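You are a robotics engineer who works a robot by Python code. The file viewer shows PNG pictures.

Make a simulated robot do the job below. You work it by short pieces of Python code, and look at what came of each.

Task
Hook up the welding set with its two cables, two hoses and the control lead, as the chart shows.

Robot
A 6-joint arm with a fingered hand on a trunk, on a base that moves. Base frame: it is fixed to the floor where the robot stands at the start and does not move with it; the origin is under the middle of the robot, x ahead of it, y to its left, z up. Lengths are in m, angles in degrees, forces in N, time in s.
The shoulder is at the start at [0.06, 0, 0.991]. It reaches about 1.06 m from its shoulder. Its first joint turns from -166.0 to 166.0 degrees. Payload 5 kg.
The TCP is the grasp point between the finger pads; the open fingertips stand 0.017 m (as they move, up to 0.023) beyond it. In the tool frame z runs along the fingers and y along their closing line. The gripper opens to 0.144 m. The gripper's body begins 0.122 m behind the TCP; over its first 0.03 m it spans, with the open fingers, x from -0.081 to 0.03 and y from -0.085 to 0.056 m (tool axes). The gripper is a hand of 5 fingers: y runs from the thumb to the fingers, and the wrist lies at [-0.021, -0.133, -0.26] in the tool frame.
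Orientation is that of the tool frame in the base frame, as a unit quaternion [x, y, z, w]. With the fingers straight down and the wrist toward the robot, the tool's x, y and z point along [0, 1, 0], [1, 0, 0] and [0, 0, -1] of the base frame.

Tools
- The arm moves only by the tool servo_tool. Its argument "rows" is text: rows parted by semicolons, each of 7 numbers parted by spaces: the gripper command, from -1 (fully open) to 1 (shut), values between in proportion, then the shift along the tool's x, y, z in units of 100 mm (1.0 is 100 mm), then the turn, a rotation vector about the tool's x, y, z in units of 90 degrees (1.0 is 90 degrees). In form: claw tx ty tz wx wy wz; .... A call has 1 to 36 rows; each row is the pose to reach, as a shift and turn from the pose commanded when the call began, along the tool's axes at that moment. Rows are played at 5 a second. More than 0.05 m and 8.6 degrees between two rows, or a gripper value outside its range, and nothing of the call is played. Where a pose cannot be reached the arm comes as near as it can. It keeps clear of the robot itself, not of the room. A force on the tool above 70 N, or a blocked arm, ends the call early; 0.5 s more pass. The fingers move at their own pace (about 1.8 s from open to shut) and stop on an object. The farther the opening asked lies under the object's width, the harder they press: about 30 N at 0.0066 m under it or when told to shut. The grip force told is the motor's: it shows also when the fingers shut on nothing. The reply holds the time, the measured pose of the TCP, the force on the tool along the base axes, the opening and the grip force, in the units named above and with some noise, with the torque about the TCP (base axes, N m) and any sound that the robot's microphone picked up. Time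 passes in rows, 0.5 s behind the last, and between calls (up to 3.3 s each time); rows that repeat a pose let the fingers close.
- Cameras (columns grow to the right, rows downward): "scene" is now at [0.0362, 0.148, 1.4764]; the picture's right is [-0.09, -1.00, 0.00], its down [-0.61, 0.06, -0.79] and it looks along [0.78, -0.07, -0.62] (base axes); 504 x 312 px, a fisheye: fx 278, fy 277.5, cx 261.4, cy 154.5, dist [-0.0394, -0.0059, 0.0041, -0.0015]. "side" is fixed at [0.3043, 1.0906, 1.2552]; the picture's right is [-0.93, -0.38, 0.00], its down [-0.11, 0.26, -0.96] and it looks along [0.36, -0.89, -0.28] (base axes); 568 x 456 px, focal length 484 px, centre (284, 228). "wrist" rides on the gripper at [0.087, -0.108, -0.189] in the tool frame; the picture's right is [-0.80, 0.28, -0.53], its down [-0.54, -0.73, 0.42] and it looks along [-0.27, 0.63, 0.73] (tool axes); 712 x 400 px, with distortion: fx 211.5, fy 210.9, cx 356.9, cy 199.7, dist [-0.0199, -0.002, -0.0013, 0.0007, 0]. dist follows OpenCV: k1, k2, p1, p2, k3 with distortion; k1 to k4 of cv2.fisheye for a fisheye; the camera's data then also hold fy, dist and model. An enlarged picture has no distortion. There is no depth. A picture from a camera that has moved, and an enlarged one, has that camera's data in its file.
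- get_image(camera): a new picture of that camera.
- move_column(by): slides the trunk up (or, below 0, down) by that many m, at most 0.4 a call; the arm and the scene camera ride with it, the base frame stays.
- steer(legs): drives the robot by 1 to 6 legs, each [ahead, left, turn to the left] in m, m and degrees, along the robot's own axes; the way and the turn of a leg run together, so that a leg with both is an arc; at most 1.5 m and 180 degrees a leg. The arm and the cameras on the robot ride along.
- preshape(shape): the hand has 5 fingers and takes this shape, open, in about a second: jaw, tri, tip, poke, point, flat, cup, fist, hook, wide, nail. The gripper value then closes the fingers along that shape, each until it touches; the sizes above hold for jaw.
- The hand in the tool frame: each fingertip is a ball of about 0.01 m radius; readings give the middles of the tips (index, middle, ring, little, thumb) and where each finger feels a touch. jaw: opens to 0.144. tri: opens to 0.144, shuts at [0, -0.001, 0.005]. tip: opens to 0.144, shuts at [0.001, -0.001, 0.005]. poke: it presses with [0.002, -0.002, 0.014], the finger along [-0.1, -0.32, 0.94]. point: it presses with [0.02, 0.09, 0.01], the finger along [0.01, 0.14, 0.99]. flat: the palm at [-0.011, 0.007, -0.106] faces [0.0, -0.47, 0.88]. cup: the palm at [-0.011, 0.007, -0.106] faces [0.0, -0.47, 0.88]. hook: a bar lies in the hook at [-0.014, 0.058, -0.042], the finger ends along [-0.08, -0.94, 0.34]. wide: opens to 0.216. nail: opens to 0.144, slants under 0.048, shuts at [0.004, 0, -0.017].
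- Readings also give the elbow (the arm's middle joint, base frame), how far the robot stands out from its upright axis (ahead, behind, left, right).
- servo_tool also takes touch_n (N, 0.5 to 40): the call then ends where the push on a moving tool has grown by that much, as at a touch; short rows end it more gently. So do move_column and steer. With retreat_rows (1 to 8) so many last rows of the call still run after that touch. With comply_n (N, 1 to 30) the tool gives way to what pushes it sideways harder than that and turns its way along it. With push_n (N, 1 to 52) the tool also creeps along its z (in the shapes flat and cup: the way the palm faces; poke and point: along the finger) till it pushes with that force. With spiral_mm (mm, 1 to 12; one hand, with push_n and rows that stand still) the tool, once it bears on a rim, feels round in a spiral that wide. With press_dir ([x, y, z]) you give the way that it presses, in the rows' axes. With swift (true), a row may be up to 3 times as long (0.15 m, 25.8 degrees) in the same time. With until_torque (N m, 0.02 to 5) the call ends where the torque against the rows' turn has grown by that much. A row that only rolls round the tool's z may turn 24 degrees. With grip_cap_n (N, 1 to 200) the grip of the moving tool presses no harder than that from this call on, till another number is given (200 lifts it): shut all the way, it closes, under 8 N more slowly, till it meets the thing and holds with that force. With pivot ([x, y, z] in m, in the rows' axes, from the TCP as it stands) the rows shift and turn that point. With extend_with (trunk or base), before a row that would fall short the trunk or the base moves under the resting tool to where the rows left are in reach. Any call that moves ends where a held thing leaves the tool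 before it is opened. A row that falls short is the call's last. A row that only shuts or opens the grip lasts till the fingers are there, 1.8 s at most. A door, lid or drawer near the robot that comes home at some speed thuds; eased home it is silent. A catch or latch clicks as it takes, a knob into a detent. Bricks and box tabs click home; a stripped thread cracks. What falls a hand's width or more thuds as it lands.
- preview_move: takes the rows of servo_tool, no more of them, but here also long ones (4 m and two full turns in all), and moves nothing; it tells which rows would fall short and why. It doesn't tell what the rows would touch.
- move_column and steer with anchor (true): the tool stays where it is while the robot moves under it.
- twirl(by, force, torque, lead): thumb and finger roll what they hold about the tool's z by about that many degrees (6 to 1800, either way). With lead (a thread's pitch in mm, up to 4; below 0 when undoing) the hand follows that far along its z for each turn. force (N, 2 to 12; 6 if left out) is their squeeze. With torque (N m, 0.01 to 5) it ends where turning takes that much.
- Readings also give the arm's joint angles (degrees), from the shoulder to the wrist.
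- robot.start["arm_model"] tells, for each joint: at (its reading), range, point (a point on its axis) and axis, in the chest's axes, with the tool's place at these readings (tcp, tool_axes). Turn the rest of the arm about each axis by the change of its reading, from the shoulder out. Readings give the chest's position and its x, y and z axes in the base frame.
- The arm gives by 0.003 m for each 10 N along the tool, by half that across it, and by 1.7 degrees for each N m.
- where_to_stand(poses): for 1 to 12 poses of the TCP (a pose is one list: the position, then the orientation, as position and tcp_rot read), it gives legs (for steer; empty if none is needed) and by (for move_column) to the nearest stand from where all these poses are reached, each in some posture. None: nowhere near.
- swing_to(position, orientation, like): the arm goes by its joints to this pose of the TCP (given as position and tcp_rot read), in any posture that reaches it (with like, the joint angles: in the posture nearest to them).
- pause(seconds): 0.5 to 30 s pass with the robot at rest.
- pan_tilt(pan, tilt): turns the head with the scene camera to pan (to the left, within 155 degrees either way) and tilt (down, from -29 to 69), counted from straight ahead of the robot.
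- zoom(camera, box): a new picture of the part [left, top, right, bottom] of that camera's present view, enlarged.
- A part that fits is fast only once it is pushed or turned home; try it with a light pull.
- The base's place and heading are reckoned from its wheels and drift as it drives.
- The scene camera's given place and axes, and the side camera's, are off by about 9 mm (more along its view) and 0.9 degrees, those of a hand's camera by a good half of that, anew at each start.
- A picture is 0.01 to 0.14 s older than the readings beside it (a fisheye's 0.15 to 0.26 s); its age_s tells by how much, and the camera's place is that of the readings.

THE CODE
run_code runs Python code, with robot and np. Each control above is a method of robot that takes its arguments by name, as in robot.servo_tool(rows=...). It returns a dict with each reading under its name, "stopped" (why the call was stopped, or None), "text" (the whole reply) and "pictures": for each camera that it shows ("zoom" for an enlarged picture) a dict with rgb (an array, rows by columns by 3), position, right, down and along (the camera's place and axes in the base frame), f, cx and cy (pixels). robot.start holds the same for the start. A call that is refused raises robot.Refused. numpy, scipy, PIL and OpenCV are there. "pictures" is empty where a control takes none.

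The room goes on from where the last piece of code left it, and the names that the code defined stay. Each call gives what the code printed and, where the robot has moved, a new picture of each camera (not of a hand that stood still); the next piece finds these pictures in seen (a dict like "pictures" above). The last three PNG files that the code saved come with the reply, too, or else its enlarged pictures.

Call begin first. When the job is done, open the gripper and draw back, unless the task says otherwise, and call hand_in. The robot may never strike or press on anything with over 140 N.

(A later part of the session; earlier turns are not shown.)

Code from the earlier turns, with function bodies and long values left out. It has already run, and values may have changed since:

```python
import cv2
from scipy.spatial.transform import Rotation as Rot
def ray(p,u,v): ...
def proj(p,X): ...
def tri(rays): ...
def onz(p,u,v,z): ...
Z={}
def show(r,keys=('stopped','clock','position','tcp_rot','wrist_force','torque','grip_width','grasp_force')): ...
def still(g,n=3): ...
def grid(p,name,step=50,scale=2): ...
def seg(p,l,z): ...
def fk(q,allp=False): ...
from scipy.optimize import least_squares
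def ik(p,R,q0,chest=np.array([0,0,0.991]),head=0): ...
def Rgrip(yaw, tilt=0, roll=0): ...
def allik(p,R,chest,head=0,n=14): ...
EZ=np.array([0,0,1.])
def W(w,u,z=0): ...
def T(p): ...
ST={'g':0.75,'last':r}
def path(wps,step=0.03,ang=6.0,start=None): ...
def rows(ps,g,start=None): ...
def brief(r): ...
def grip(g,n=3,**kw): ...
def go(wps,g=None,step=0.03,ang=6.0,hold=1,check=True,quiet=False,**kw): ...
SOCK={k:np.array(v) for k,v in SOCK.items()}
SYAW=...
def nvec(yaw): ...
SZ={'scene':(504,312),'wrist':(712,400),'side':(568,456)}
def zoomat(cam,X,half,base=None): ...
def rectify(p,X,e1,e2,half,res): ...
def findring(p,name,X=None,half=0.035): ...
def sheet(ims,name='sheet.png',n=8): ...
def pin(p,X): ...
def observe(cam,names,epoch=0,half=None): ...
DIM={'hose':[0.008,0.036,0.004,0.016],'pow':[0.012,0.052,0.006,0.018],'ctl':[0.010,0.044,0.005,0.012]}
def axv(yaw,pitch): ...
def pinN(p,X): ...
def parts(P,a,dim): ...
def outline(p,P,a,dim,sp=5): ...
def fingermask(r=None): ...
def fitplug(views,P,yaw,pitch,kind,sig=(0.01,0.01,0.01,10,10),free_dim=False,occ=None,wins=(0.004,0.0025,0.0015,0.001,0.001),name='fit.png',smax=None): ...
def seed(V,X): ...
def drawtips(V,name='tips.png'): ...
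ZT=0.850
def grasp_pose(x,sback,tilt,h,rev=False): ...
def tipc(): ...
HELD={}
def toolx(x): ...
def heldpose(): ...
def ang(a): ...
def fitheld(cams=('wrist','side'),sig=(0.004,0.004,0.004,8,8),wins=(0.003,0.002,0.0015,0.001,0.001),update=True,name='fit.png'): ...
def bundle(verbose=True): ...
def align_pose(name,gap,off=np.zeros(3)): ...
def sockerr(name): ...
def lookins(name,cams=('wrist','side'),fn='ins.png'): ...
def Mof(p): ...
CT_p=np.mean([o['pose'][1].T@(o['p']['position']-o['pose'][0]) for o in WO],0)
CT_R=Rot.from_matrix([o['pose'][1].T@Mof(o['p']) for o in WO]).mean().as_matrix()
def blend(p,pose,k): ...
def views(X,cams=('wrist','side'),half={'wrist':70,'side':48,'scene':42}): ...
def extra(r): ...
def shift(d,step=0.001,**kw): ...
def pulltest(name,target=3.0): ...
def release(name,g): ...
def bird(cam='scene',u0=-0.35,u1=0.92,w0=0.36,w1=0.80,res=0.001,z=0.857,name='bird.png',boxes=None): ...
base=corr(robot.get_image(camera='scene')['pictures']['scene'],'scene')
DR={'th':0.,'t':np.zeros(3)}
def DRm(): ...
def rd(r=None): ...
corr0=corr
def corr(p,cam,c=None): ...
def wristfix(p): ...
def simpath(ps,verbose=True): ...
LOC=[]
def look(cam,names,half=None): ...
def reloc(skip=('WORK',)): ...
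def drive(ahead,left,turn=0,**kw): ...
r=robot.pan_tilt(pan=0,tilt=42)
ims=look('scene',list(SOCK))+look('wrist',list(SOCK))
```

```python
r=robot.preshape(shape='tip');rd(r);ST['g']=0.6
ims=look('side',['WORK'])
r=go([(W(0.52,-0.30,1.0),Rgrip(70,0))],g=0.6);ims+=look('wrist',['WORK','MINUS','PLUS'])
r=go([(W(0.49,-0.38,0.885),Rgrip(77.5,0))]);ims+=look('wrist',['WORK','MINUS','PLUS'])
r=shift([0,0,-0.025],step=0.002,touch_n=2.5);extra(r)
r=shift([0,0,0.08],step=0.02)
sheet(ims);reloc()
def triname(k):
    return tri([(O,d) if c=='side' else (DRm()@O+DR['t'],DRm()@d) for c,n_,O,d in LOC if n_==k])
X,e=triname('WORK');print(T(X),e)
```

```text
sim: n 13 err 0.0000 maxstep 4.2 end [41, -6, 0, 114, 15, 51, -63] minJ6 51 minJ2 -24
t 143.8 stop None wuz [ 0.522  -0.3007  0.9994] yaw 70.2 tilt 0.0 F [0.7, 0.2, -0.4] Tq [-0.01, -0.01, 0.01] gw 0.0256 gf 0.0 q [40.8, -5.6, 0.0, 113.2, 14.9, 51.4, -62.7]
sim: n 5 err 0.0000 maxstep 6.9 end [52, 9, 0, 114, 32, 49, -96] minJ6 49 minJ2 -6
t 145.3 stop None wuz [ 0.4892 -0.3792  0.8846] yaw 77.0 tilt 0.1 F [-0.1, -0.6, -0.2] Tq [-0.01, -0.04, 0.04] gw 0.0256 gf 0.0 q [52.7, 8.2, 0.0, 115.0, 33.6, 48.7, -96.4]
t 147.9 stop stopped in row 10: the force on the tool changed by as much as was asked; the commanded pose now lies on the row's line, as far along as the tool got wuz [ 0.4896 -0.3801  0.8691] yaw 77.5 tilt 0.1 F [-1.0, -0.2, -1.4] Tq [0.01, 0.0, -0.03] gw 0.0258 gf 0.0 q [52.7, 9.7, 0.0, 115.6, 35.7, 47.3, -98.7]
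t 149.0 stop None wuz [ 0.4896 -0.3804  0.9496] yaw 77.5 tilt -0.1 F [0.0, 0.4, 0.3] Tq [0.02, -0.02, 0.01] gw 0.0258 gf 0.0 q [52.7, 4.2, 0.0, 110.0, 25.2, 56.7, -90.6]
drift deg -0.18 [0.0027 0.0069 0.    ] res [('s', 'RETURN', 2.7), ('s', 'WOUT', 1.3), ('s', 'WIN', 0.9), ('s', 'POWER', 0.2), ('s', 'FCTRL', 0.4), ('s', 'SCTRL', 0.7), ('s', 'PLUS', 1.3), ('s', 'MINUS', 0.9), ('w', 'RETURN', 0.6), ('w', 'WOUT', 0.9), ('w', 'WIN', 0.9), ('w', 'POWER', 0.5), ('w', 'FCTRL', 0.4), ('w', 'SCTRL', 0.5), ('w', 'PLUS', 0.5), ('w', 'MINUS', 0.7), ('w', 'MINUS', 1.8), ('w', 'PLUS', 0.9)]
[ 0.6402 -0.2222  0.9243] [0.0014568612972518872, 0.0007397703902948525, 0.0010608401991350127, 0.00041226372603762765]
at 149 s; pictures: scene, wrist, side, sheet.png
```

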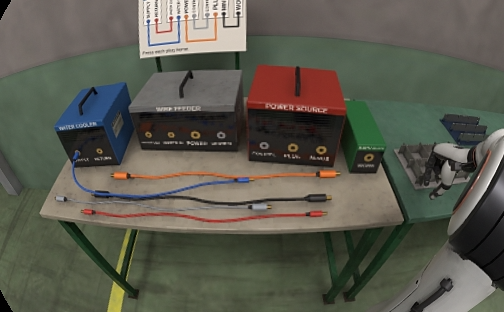

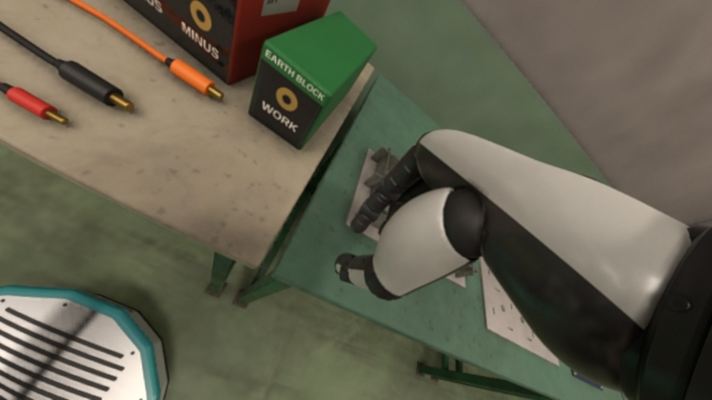

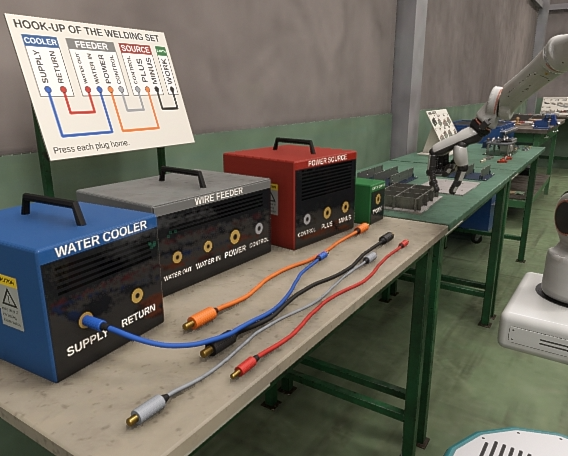

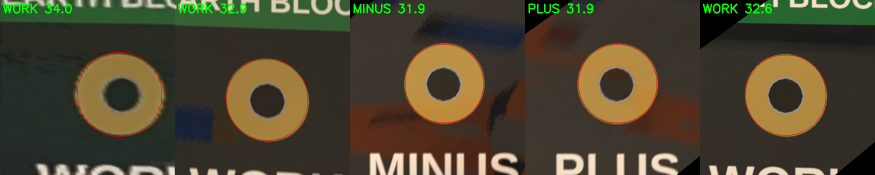

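```python
SOCK['WORK']=np.r_[X[:2],0.9247]
# facing of the earth block from the ring's roundness and the label edge
V=views(SOCK['WORK']+[0,0,-0.02],('wrist',),{'wrist':130})+views(SOCK['WORK'],('side',))
def ringerr(yaw):
    out=[]
    for v in V:
        n_=nvec(yaw);e1=np.cross(n_,EZ);im,a=rectify(v,SOCK['WORK'],e1,-EZ,0.025,0.0001)
        f=cv2.GaussianBlur(im,(0,0),2).astype(float);ch=(f[...,0]+f[...,1])/2-f[...,2]*0.8
        m=(ch>(np.percentile(ch,20)+np.percentile(ch,90))/2).astype(np.uint8)
        c=max(cv2.findContours(m,cv2.RETR_EXTERNAL,cv2.CHAIN_APPROX_NONE)[0],key=cv2.contourArea);M=cv2.moments(c)
        out+= [np.sqrt(M['mu20']/M['mu02']),M['mu11']/M['mu02']]
    return np.round(out,3)
for y in(-11,-12,-13,-14,-15,-16):print(y,ringerr(y))
r=go([(W(0.49,-0.38,0.873),Rgrip(77.5,0))],quiet=True)
r=robot.servo_tool(rows=still(0.6,6),push_n=4);brief(r);extra(r)
r=shift([0,0,0.09],step=0.02)
```

```text
-11 [0.987 0.035 1.143 0.055]
-12 [0.992 0.022 1.097 0.04 ]
-13 [0.997 0.008 1.053 0.028]
-14 [ 1.002 -0.006  1.014  0.017]
-15 [ 1.008 -0.02   0.977  0.008]
-16 [ 1.013 -0.035  0.943 -0.001]
t 152.1 stop None wuz [ 0.4902 -0.3784  0.8676] yaw 77.3 tilt 0.1 F [-0.02, -0.37, 2.05] Tq [0.02, -0.02, -0.01] gw 0.0276 gf 0.2 q [52.3, 10.0, 0.0, 115.2, 34.7, 47.3, -97.4]
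  | touch: [[0.0039, 0.0259, 0.0181], -, -, -, [0.0053, -0.0302, 0.0176]]
t 153.6 stop None wuz [ 0.4902 -0.3785  0.9557] yaw 77.4 tilt 0.2 F [1.7, 0.4, -0.6] Tq [-0.01, 0.02, 0.02] gw 0.0283 gf 0.1 q [52.2, 4.2, 0.0, 108.6, 23.1, 58.0, -88.7]
at 154 s; pictures: scene, wrist, side, 421_zoom.png, 423_zoom.png
```

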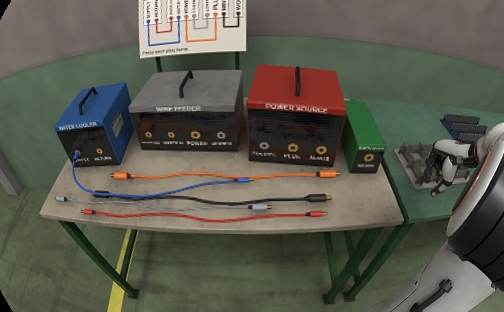

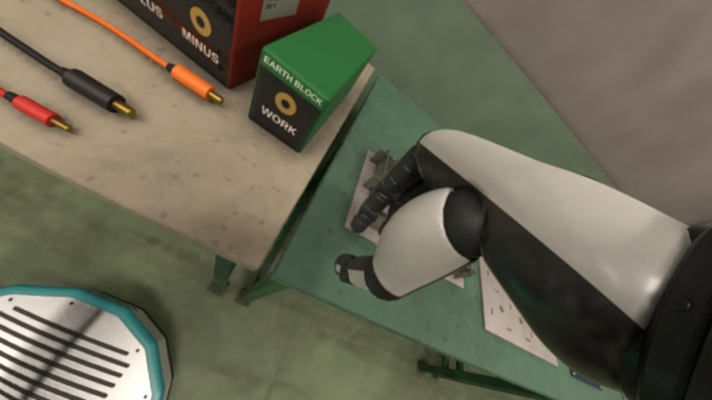

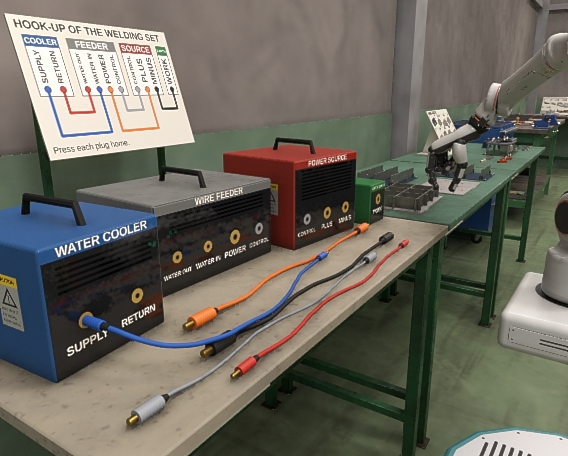

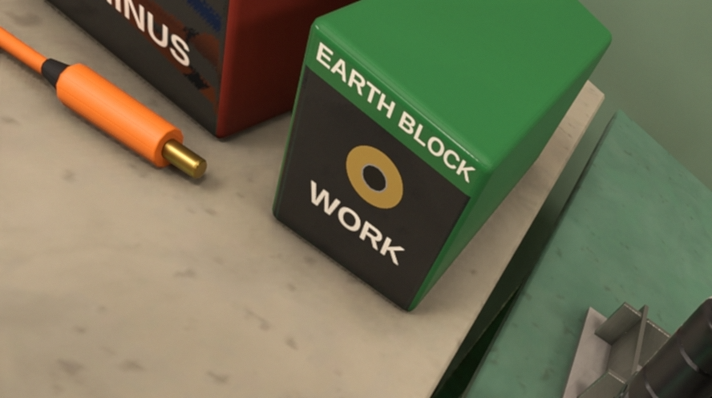

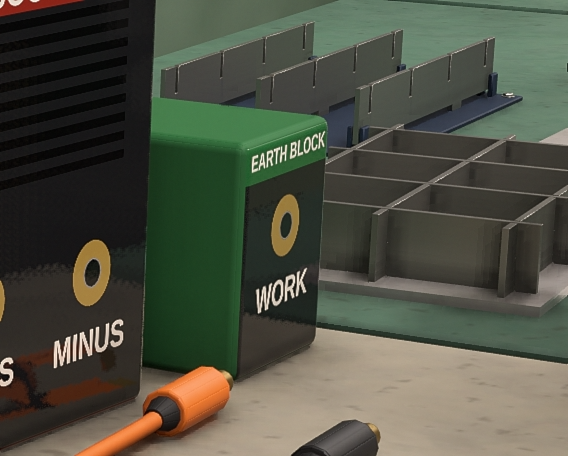

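```python
SYAW['WORK']=-14.1
def findplug(w,u,yaw,kind,cams=('wrist','side','scene'),wins=(0.008,0.006,0.004,0.0025,0.0015,0.001,0.001),name='fit.png',**kw):
    P=W(w,u,ZT+DIM[kind][0]);V=views(P-axv(yaw,0)*0.012,cams)
    return fitplug(V,P,yaw,0,kind,sig=(0.01,0.01,0.002,10,2),wins=wins,name=name,**kw)
r=go([(W(0.55,-0.14,0.97),Rgrip(77.5,0))])
xk=findplug(0.540,-0.083,-100,'pow')
xg=findplug(0.509,0.087,-102,'ctl',name='fit2.png',free_dim=True)
```

```text
sim: n 9 err 0.0000 maxstep 6.9 end [20, -12, 0, 124, 11, 40, -44] minJ6 40 minJ2 -12
t 155.9 stop None wuz [ 0.5503 -0.1388  0.9713] yaw 77.2 tilt -0.1 F [-0.2, -0.2, -0.4] Tq [0.01, 0.06, 0.01] gw 0.0283 gf 0.1 q [19.7, -12.1, 0.0, 123.6, 10.0, 40.5, -43.5]
fit wuz [ 0.535  -0.0738  0.8627] yaw -101.8 pitch -0.0 dim  n [141, 54, 66] inl 0.9
fit wuz [0.5172 0.0884 0.8541] yaw -86.1 pitch -18.9 dim [0.0134 0.0487 0.0133 0.0176] n [124, 55, 59] inl 0.66
at 156 s; pictures: scene, wrist, side, fit.png, fit2.png
```

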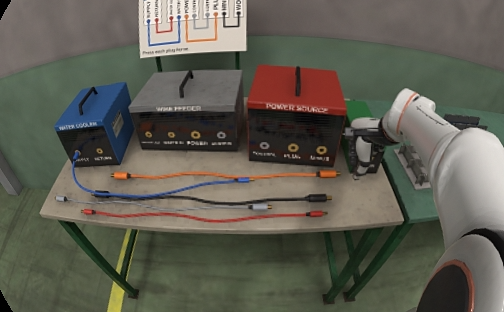

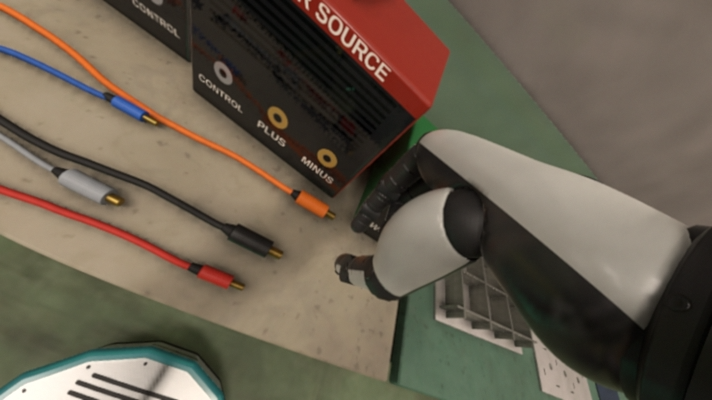

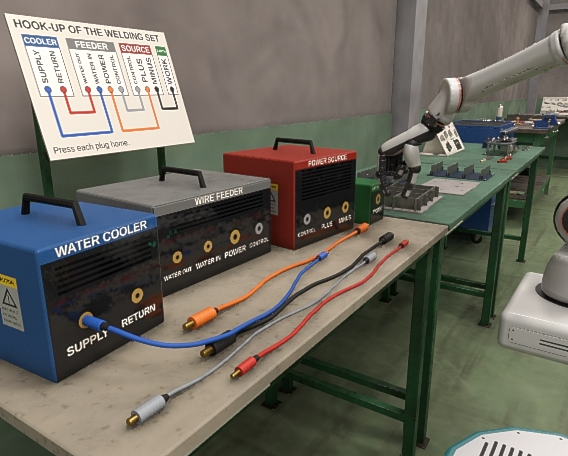

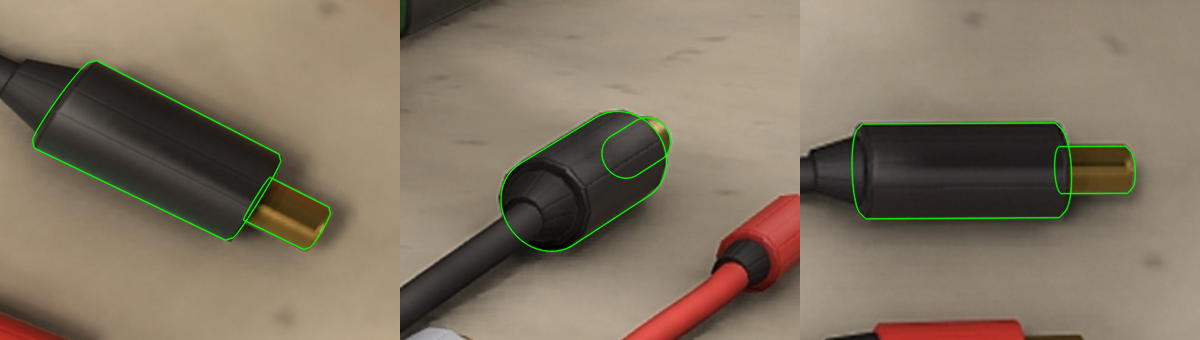

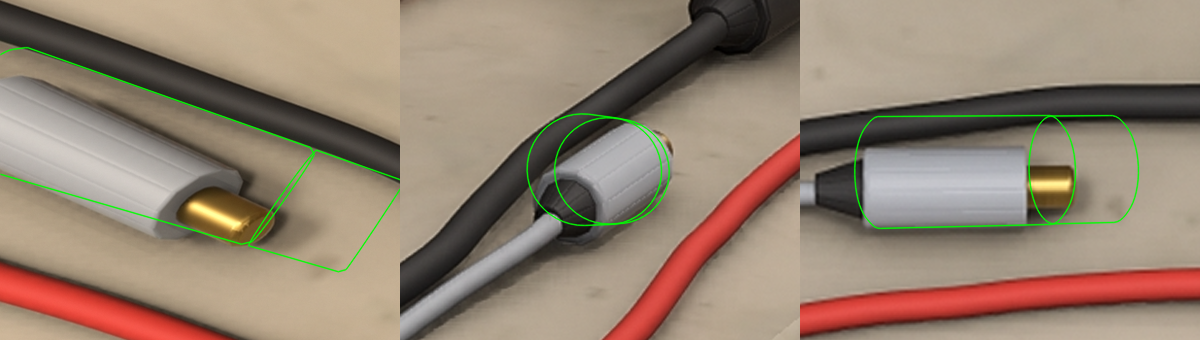

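```python
def gfor(w): return 1-2*w/0.144
def pick(x,kind,sback,tilt,rev=False,open_w=None,cap=30,lift=0.02,hover=0.05,press=3):
    shape=ST['last']['shape'];ow=open_w or 2*DIM[kind][0]+0.012;g=gfor(ow)
    p,R=grasp_pose(x,sback,tilt,0.021,rev)
    r=go([(p+[0,0,hover],R)],g=g,hold=4,quiet=True)
    r=go([(p,R)],step=0.012,hold=2,quiet=True,touch_n=6)
    p,R=grasp_pose(x,sback,tilt,0.017,rev)
    if not r['stopped']: r=go([(p,R)],step=0.004,hold=1,quiet=True,check=False)
    dn=[float(v) for v in rd()[1].T@[0,0,-1]]
    r=robot.servo_tool(rows=still(g,5),push_n=press,press_dir=dn);brief(r);extra(r)
    r=robot.servo_tool(rows=still(1,8),push_n=press,press_dir=dn,grip_cap_n=5);ST['g']=1;brief(r);extra(r)
    p,R=rd();HELD.update(kind=kind);HELD['P'],HELD['a']=toolx(x)
    r=shift([0,0,0.004],step=0.002,quiet=True)
    r=grip(1,4,grip_cap_n=cap);extra(r)
    if lift: r=shift([0,0,lift],step=0.006);extra(r)
    return r
r=pick(xk,'pow',0.028,0,rev=True,cap=20)
x=fitheld(cams=('wrist','side','scene'),wins=(0.004,0.003,0.002,0.0015,0.001))
Q,_,_=simpath(path([(W(0.535,-0.2,0.92),Rgrip(77.5,0)),(W(0.51,-0.45,0.96),Rgrip(77.5,0)),(W(0.505,-0.75,0.96),Rgrip(77.5,0)),(W(0.505,-0.75,0.87),Rgrip(77.5,0))]))
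```

```text
t 162.7 stop None wuz [ 0.536  -0.0449  0.8675] yaw 78.2 tilt 0.1 F [-0.06, 0.0, 1.29] Tq [-0.01, 0.05, 0.04] gw 0.0348 gf 0.0 q [5.5, -10.2, 0.0, 137.5, 9.5, 18.8, -23.4]
  | touch: [[0.0044, 0.0301, 0.0177], -, -, -, [0.005, -0.0327, 0.0178]]
t 164.7 stop None wuz [ 0.5371 -0.0452  0.8676] yaw 78.2 tilt 0.2 F [0.17, 0.3, 3.18] Tq [-0.02, -0.06, 0.02] gw 0.0189 gf 5.3 q [5.6, -10.2, 0.0, 137.6, 10.0, 18.7, -23.9]
  | touch: [[0.0022, 0.0161, 0.0103], -, -, -, [0.001, -0.0131, 0.0057]]
t 166.5 stop None wuz [ 0.5357 -0.0451  0.8707] yaw 78.2 tilt 0.1 F [-0.01, 0.19, -0.86] Tq [0.0, -0.02, -0.01] gw 0.018 gf 20.3 q [5.6, -10.4, 0.0, 137.2, 9.0, 19.5, -23.3]
  | touch: [[0.0009, 0.0127, 0.0063], -, -, -, [-0.0001, -0.0106, 0.0044]]
t 167.6 stop None wuz [ 0.5353 -0.0453  0.8912] yaw 78.2 tilt 0.1 F [0.8, -0.4, 0.5] Tq [-0.02, -0.04, -0.04] gw 0.018 gf 20.2 q [5.5, -12.5, 0.0, 135.9, 5.6, 23.2, -21.6]
  | touch: [[0.0009, 0.0131, 0.0064], -, -, -, [0.0006, -0.0109, 0.0045]]
fit wuz [ 0.5353 -0.0715  0.8868] yaw -102.2 pitch 1.4 dim  n [36, 22, 29] inl 0.62
 in tool [-26.2394  -0.4286   4.358 ] [-0.9996 -0.0075 -0.0262] change mm [ 2.3554  2.0891 -0.4418] deg 1.4
sim: n 29 err 0.0398 maxstep 23.6 end [68, 74, 0, 12, 7, 93, -98] minJ6 23 minJ2 -12
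at 168 s; pictures: scene, wrist, side, fit.png
```

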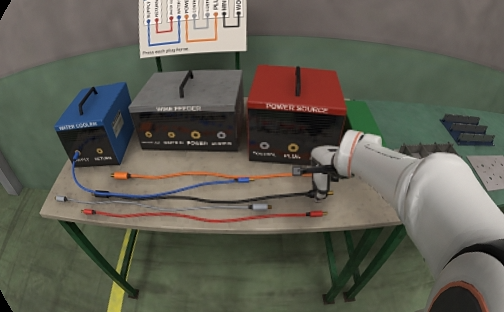

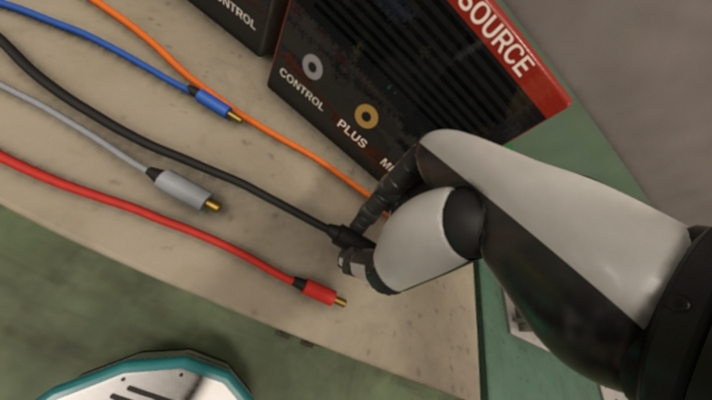

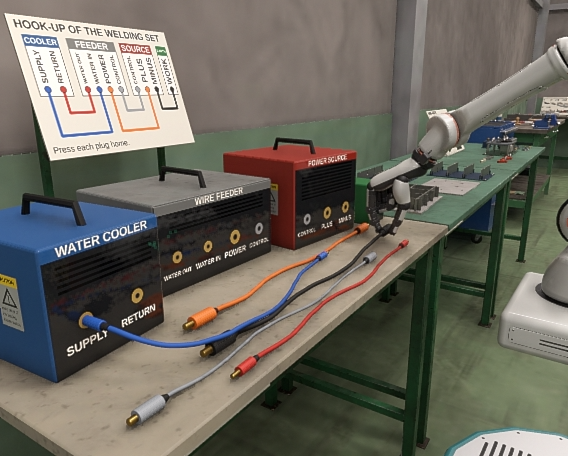

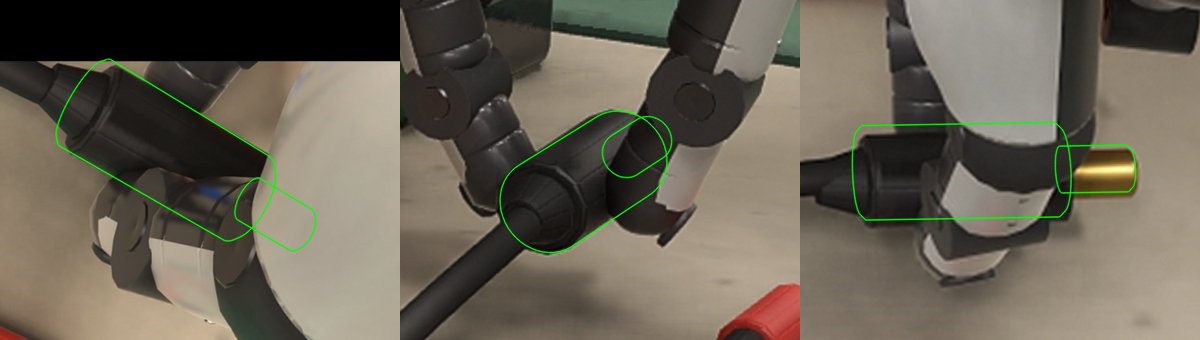

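```python
Rn=Rgrip(77.5,0)
r=go([(W(0.535,-0.15,0.915),Rn),(W(0.52,-0.28,0.94),Rn),(W(0.505,-0.42,0.945),Rn)],step=0.012)
b=bird('side',u0=-0.5,u1=0.9,z=0.855)
```

```text
sim: n 33 err 0.0000 maxstep 4.2 end [54, 11, 0, 102, 24, 59, -91] minJ6 23 minJ2 -12
t 175.2 stop None wuz [ 0.5051 -0.4199  0.9462] yaw 77.7 tilt -0.1 F [-0.2, 0.2, -0.9] Tq [-0.02, 0.01, 0.01] gw 0.0194 gf 20.3 q [53.8, 11.0, 0.0, 101.9, 23.5, 58.9, -91.2]
at 175 s; pictures: scene, wrist, side, bird.png
```

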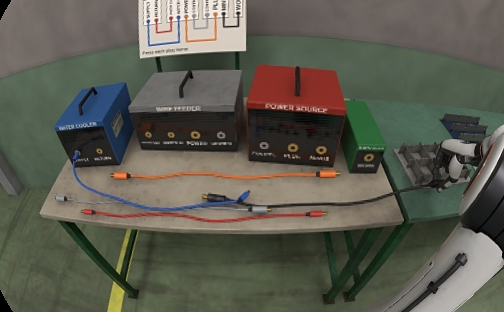

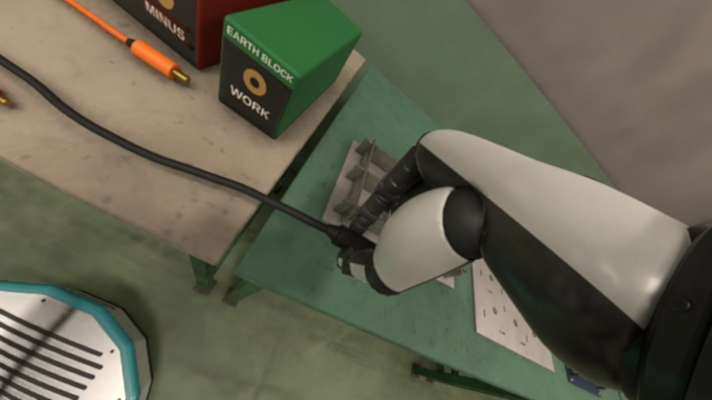

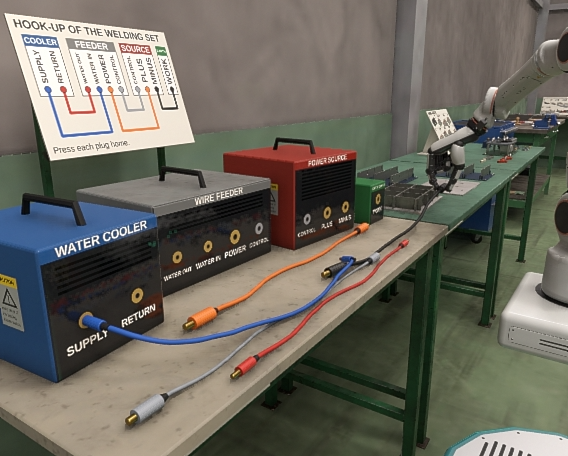

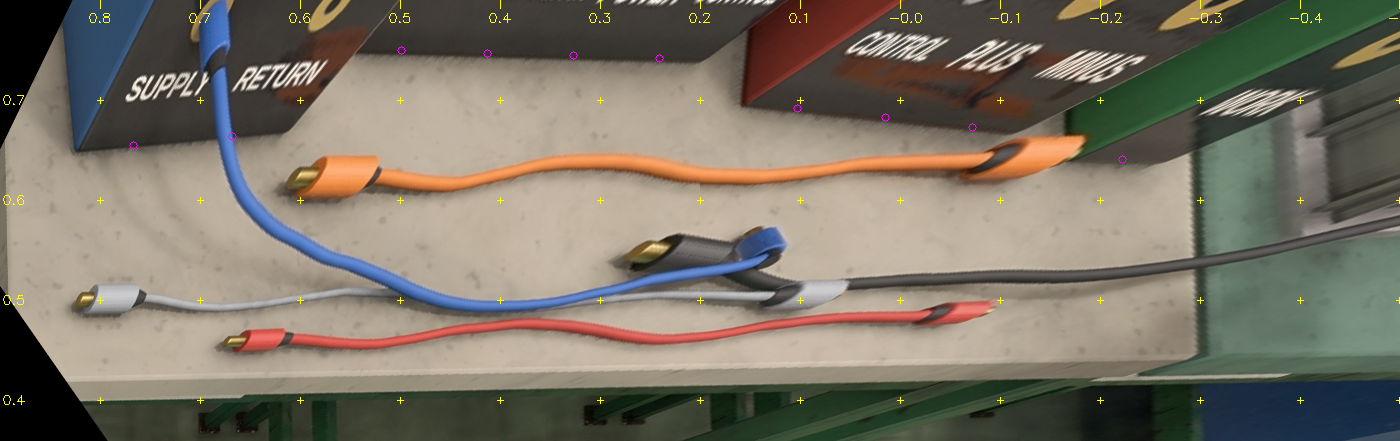

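```python
Z['q1']=zoomat('scene',W(0.53,0.17,0.86),42);Z['q2']=zoomat('side',W(0.53,0.17,0.86),48)
```

```text
at 175 s; pictures: 487_zoom.png, 489_zoom.png
```

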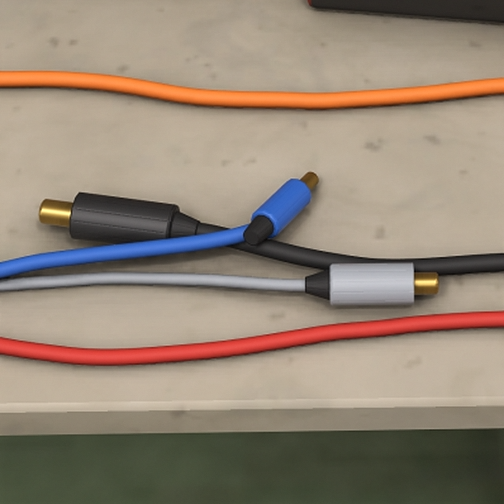

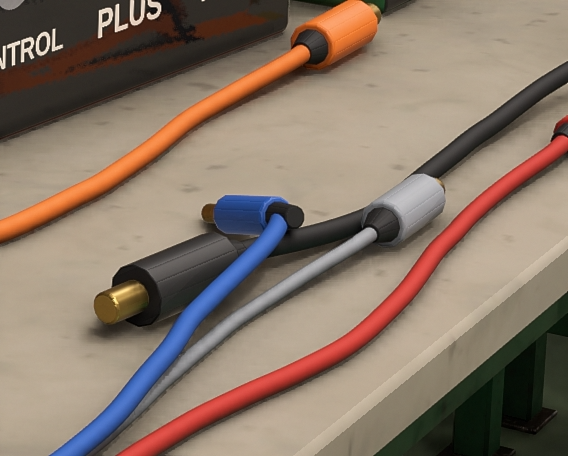

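```python
r=drive(0,-0.25,anchor=True)
r=go([(W(0.505,-0.55,0.945),Rn)],step=0.005,touch_n=5)
r=robot.pan_tilt(pan=15,tilt=42);rd(r)
Z['q1']=zoomat('scene',W(0.53,0.12,0.86),42);Z['q2']=zoomat('side',W(0.53,0.12,0.86),48)
```

```text
t 180.7 stop None wuz [ 0.5055 -0.4189  0.9467] yaw 77.8 tilt -0.2 F [1.1, 0.7, -1.3] Tq [0.0, 0.01, 0.0] gw 0.0194 gf 19.7 q [27.3, -15.5, 0.0, 130.1, 18.5, 40.7, -57.8]
base wu [ 0.0146 -0.2855  0.    ] -12.5
  | touch: [[0.0012, 0.0115, 0.0053], -, -, -, [-0.0004, -0.0108, 0.0037]]
sim: n 27 err 0.0000 maxstep 1.1 end [44, -3, 0, 118, 25, 50, -80] minJ6 41 minJ2 -16
t 186.5 stop None wuz [ 0.5053 -0.5514  0.9454] yaw 77.8 tilt -0.1 F [0.6, 0.1, -0.4] Tq [-0.04, -0.01, 0.0] gw 0.019 gf 19.5 q [43.9, -2.6, 0.0, 118.1, 25.0, 50.0, -81.1]
at 188 s; pictures: scene, wrist, side, 499_zoom.png, 501_zoom.png
```

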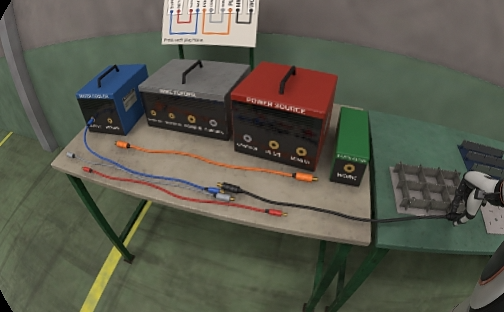

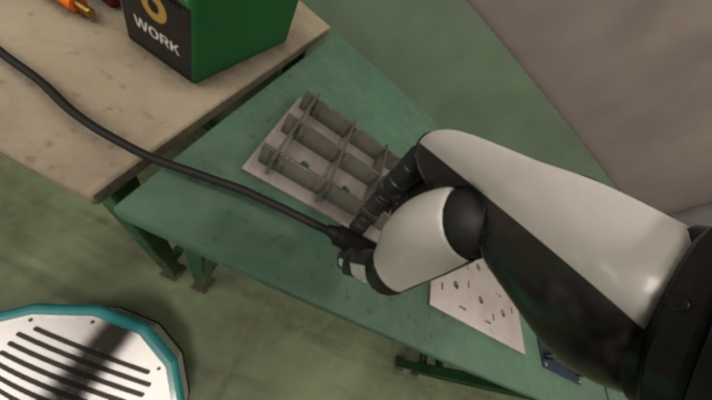

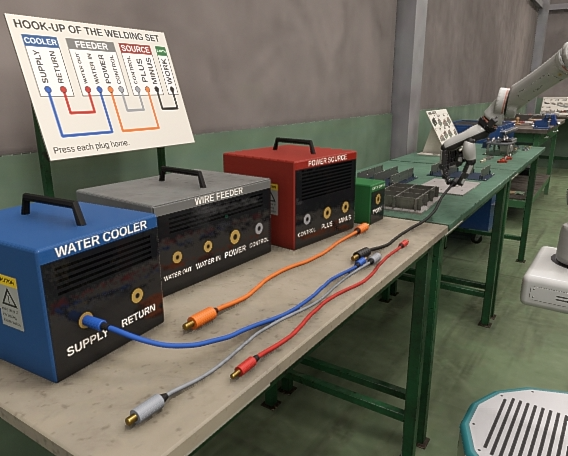

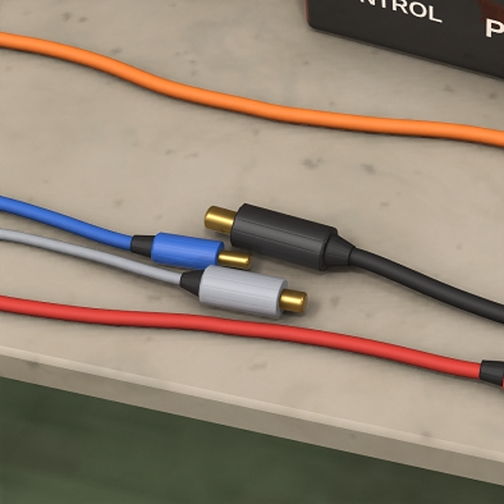

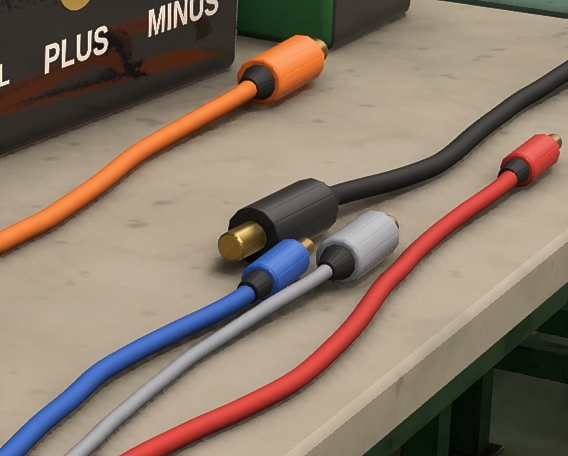

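```python
def putdown(z_tcp,open_w,up=0.09):
    p,R=rd()
    r=go([(np.r_[p[:2],z_tcp+0.006],R)],step=0.01,quiet=True,touch_n=6)
    if not r['stopped']: r=shift([0,0,-0.008],step=0.0015,touch_n=3)
    r=grip(gfor(open_w),7)
    return shift([0,0,up],step=0.015)
r=go([(W(0.525,-0.66,0.95),Rn),(W(0.505,-0.725,0.94),Rn)],step=0.008)
r=putdown(0.869,0.038)
```

```text
sim: n 23 err 0.0000 maxstep 1.4 end [57, 18, 0, 93, 22, 63, -94] minJ6 50 minJ2 -3
t 192.6 stop None wuz [ 0.5032 -0.7253  0.9388] yaw 77.4 tilt 0.0 F [0.6, 0.4, -1.0] Tq [-0.03, 0.0, -0.01] gw 0.019 gf 19.9 q [57.2, 18.2, 0.0, 93.5, 22.4, 62.3, -94.0]
t 197.7 stop stopped in row 7: the force on the tool changed by as much as was asked; the commanded pose now lies on the row's line, as far along as the tool got wuz [ 0.5041 -0.7246  0.868 ] yaw 77.3 tilt 0.1 F [0.4, -1.2, 0.4] Tq [0.05, -0.01, 0.0] gw 0.019 gf 20.1 q [57.2, 22.3, 0.0, 98.1, 29.6, 54.4, -99.0]
t 200.1 stop None wuz [ 0.5042 -0.7245  0.8678] yaw 77.3 tilt 0.0 F [-0.13, -0.04, 0.28] Tq [0.01, 0.01, 0.01] gw 0.0381 gf 0.2 q [57.1, 22.3, 0.0, 98.2, 29.7, 54.3, -99.0]
t 201.7 stop None wuz [ 0.5042 -0.7245  0.9587] yaw 77.3 tilt -0.1 F [-0.3, -0.2, 0.6] Tq [0.0, -0.01, 0.01] gw 0.0379 gf 0.1 q [57.1, 17.4, 0.0, 91.8, 20.5, 64.5, -92.6]
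at 202 s; pictures: scene, wrist, side
```

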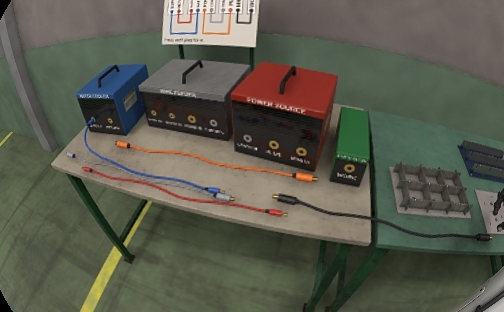

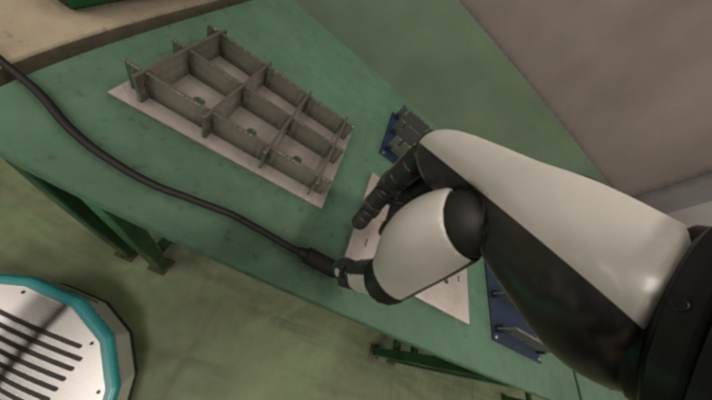

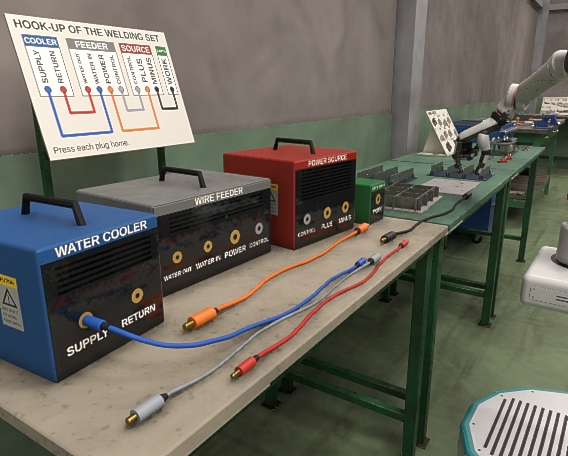

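```python
r=go([(W(0.52,-0.55,1.05),Rn)])
r=drive(0,0.37)
r=robot.pan_tilt(pan=0,tilt=45);rd(r)
ims=look('scene',list(SOCK)[1:])
r=go([(W(0.55,0.0,0.98),Rn)]);ims+=look('wrist',['POWER','FCTRL','SCTRL','PLUS']);reloc()
b=bird('scene',u0=-0.4,u1=0.9,z=0.857)
DIM['ctl']=[0.0097,0.042,0.005,0.012]
xg=findplug(0.500,0.089,-102,'ctl',free_dim=True,wins=(0.004,0.003,0.002,0.0015,0.001,0.001))
```

```text
sim: n 7 err 0.0000 maxstep 3.7 end [42, -5, 0, 105, 13, 64, -72] minJ6 63 minJ2 -5
t 203.7 stop None wuz [ 0.5191 -0.5501  1.0487] yaw 77.2 tilt -0.2 F [1.0, -0.5, -0.5] Tq [0.0, -0.02, 0.02] gw 0.0379 gf 0.2 q [42.3, -5.1, 0.0, 105.7, 12.7, 63.3, -71.7]
t 206.1 stop None wuz [ 0.5188 -0.1825  1.0491] yaw 77.3 tilt -0.1 F [-0.5, -0.5, 0.5] Tq [0.04, 0.0, -0.01] gw 0.0379 gf 0.0 q [42.3, -5.0, 0.0, 105.5, 12.7, 63.4, -71.8]
base wu [0.0146 0.0822 0.    ] -12.6
sim: n 7 err 0.0000 maxstep 6.3 end [16, -13, 0, 123, 6, 41, -38] minJ6 41 minJ2 -13
t 209.9 stop None wuz [ 0.5514 -0.0012  0.9808] yaw 77.3 tilt -0.1 F [-0.3, -0.4, -0.4] Tq [0.01, -0.01, -0.01] gw 0.0379 gf 0.0 q [16.4, -13.3, 0.0, 123.3, 6.3, 41.0, -37.8]
drift deg -0.24 [0.0056 0.0093 0.    ] res [('s', 'RETURN', 2.9), ('s', 'WOUT', 1.3), ('s', 'WIN', 0.9), ('s', 'POWER', 0.6), ('s', 'FCTRL', 0.8), ('s', 'SCTRL', 0.9), ('s', 'PLUS', 1.0), ('s', 'MINUS', 0.8), ('w', 'POWER', 0.8), ('w', 'FCTRL', 0.4), ('w', 'SCTRL', 0.5), ('w', 'PLUS', 0.1)]
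fit wuz [0.4981 0.088  0.858 ] yaw -95.8 pitch -4.6 dim [0.0097 0.047  0.0044 0.0093] n [103, 44, 45] inl 0.71
at 210 s; pictures: scene, wrist, side, bird.png, fit.png
```

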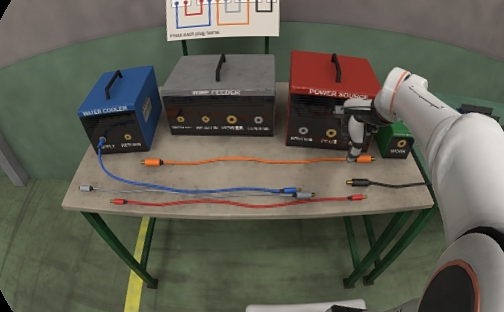

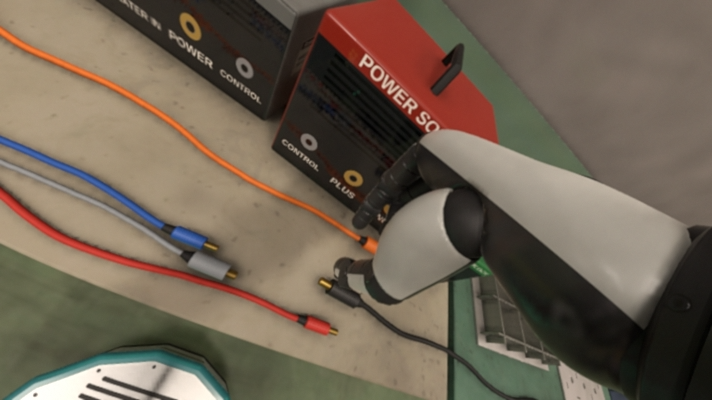

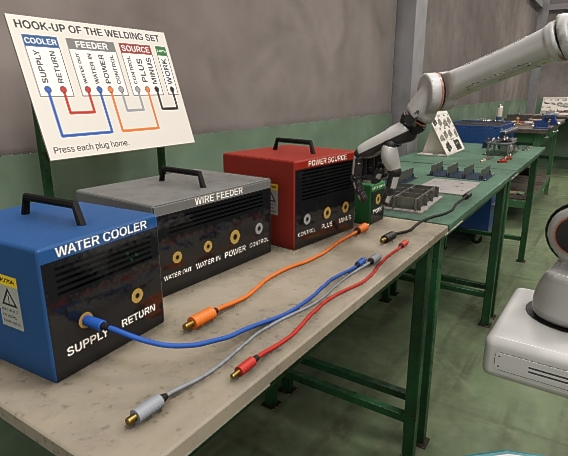

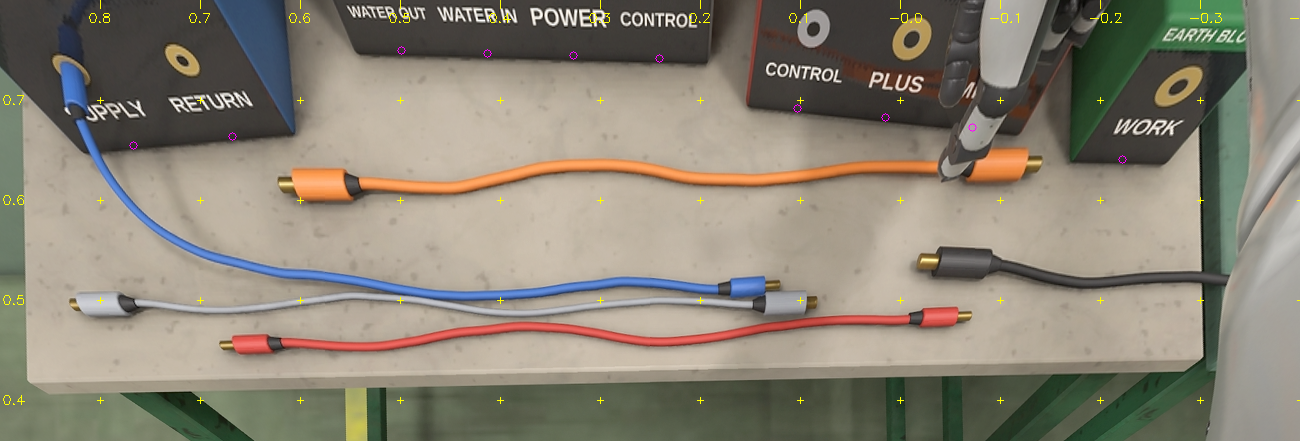

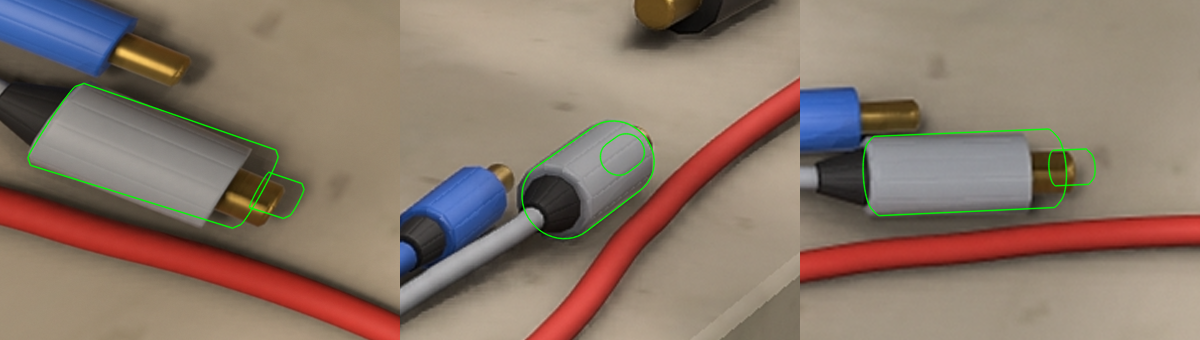

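```python
DIM['ctl']=[0.0097,0.040,0.0048,0.012]
g=gfor(0.046)
r=go([(W(0.500,0.110,0.92),Rn)],g=g,hold=4,quiet=True)
r=go([(W(0.500,0.110,0.878),Rn)],step=0.008,touch_n=4);print(r['fingertips'])
r=go([(W(0.525,0.110,0.878),Rn)],step=0.003,touch_n=5)
r=go([(W(0.525,0.110,0.870),Rn)],step=0.002,touch_n=3);extra(r)
Z['q1']=zoomat('wrist',W(0.51,0.11,0.86),80);Z['q2']=zoomat('side',W(0.51,0.11,0.86),48)
```

```text
sim: n 6 err 0.0000 maxstep 1.8 end [-2, -18, 0, 143, -8, 21, -2] minJ6 21 minJ2 -22
t 213.9 stop None wuz [0.4994 0.1084 0.8774] yaw 77.6 tilt -0.3 F [0.3, -0.3, 0.2] Tq [0.0, 0.0, 0.04] gw 0.0444 gf 0.0 q [-1.3, -18.0, 0.0, 142.6, -7.8, 21.3, -2.5]
[[0.0003, 0.0326, 0.0059], [-0.0113, -0.0051, -0.067], [-0.0343, -0.0094, -0.0788], [-0.0508, -0.0117, -0.0875], [-0.0005, -0.0345, 0.004]]
sim: n 9 err 0.0000 maxstep 0.9 end [-2, -13, 0, 139, -8, 20, -2] minJ6 20 minJ2 -18
t 216.2 stop None wuz [0.5246 0.1101 0.8792] yaw 77.5 tilt 0.2 F [-0.2, 0.1, 0.3] Tq [0.06, 0.02, -0.02] gw 0.0456 gf 0.0 q [-1.1, -13.5, 0.0, 138.7, -6.1, 20.9, -3.7]
sim: n 5 err 0.0000 maxstep 1.1 end [-2, -12, 0, 140, -7, 18, -1] minJ6 18 minJ2 -14
t 218.0 stop stopped in row 3: the force on the tool changed by as much as was asked; the commanded pose now lies on the row's line, as far along as the tool got wuz [0.5248 0.1108 0.8777] yaw 77.5 tilt 0.2 F [0.6, -0.2, 0.9] Tq [0.01, 0.04, -0.02] gw 0.0474 gf 0.1 q [-1.1, -13.4, 0.0, 139.0, -6.1, 19.8, -3.1]
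  | touch: [-, -, -, -, [0.0008, -0.0271, 0.0109]]
at 218 s; pictures: scene, wrist, side, 574_zoom.png, 576_zoom.png
```

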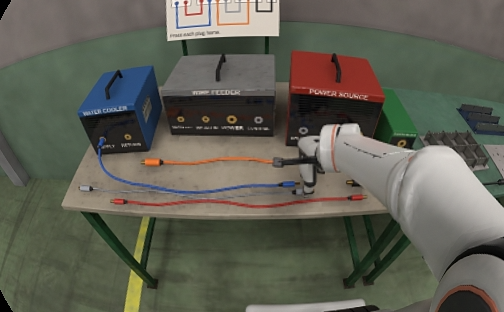

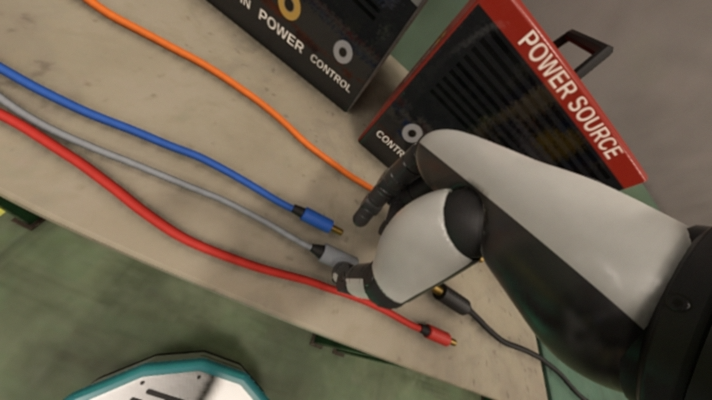

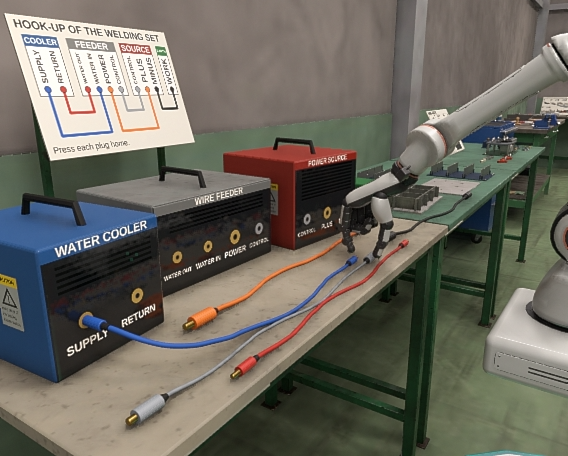

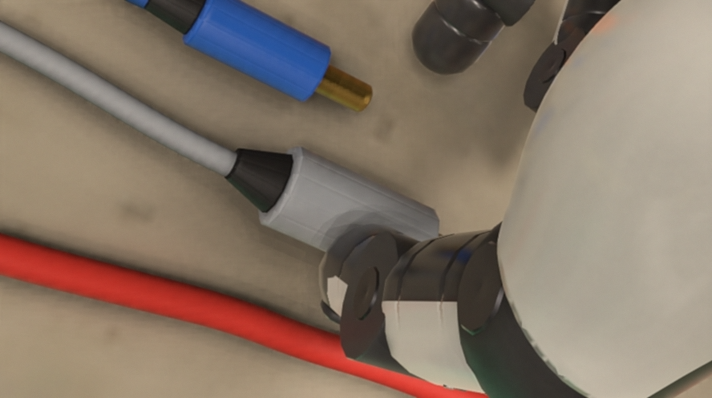

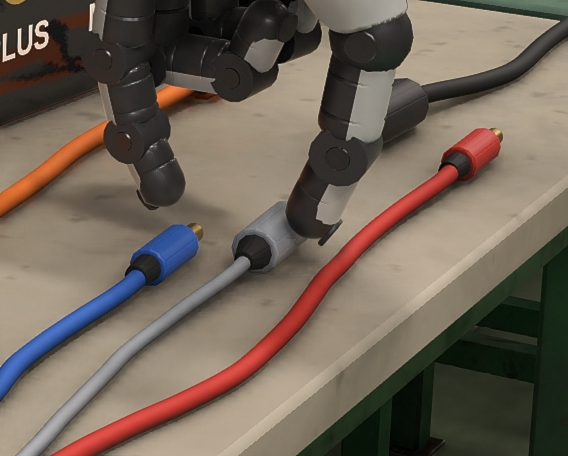

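```python
r=go([(W(0.534,0.111,0.8785),Rn),(W(0.527,0.112,0.877),Rn)],step=0.003,touch_n=6,quiet=True)
r=go([(W(0.526,0.112,0.869),Rn)],step=0.002,touch_n=3);extra(r)
r=robot.servo_tool(rows=still(gfor(0.046),4),push_n=2.5);brief(r);extra(r)
r=robot.servo_tool(rows=still(1,9),push_n=2,grip_cap_n=5);ST['g']=1;brief(r);extra(r)
Z['q1']=zoomat('wrist',W(0.52,0.11,0.86),80);Z['q2']=zoomat('side',W(0.52,0.11,0.86),48)
```

```text
sim: n 5 err 0.0000 maxstep 1.0 end [-2, -12, 0, 139, -8, 18, 0] minJ6 18 minJ2 -13
t 221.6 stop None wuz [0.5246 0.1121 0.8671] yaw 77.6 tilt 0.2 F [-0.4, 0.1, 0.6] Tq [0.01, -0.02, 0.0] gw 0.0463 gf 0.1 q [-1.4, -12.3, 0.0, 139.2, -6.4, 18.9, -2.2]
t 222.7 stop None wuz [0.5251 0.1133 0.8665] yaw 77.5 tilt 0.2 F [-0.4, -0.33, 2.16] Tq [0.03, -0.1, 0.04] gw 0.0465 gf 0.2 q [-1.5, -12.3, 0.0, 139.4, -6.7, 18.5, -1.6]
  | touch: [[0.004, 0.0354, 0.0181], -, -, -, -]
t 225.9 stop None wuz [0.5243 0.1117 0.8679] yaw 77.5 tilt 0.2 F [0.43, -0.68, 1.95] Tq [-0.01, -0.04, -0.01] gw 0.0125 gf 4.4 q [-1.5, -12.4, 0.0, 139.4, -6.7, 18.9, -1.8]
  | touch: [[0.0009, 0.0113, 0.0099], -, -, -, [0.0017, -0.0116, 0.0071]]
at 226 s; pictures: scene, wrist, side, 590_zoom.png, 592_zoom.png
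```

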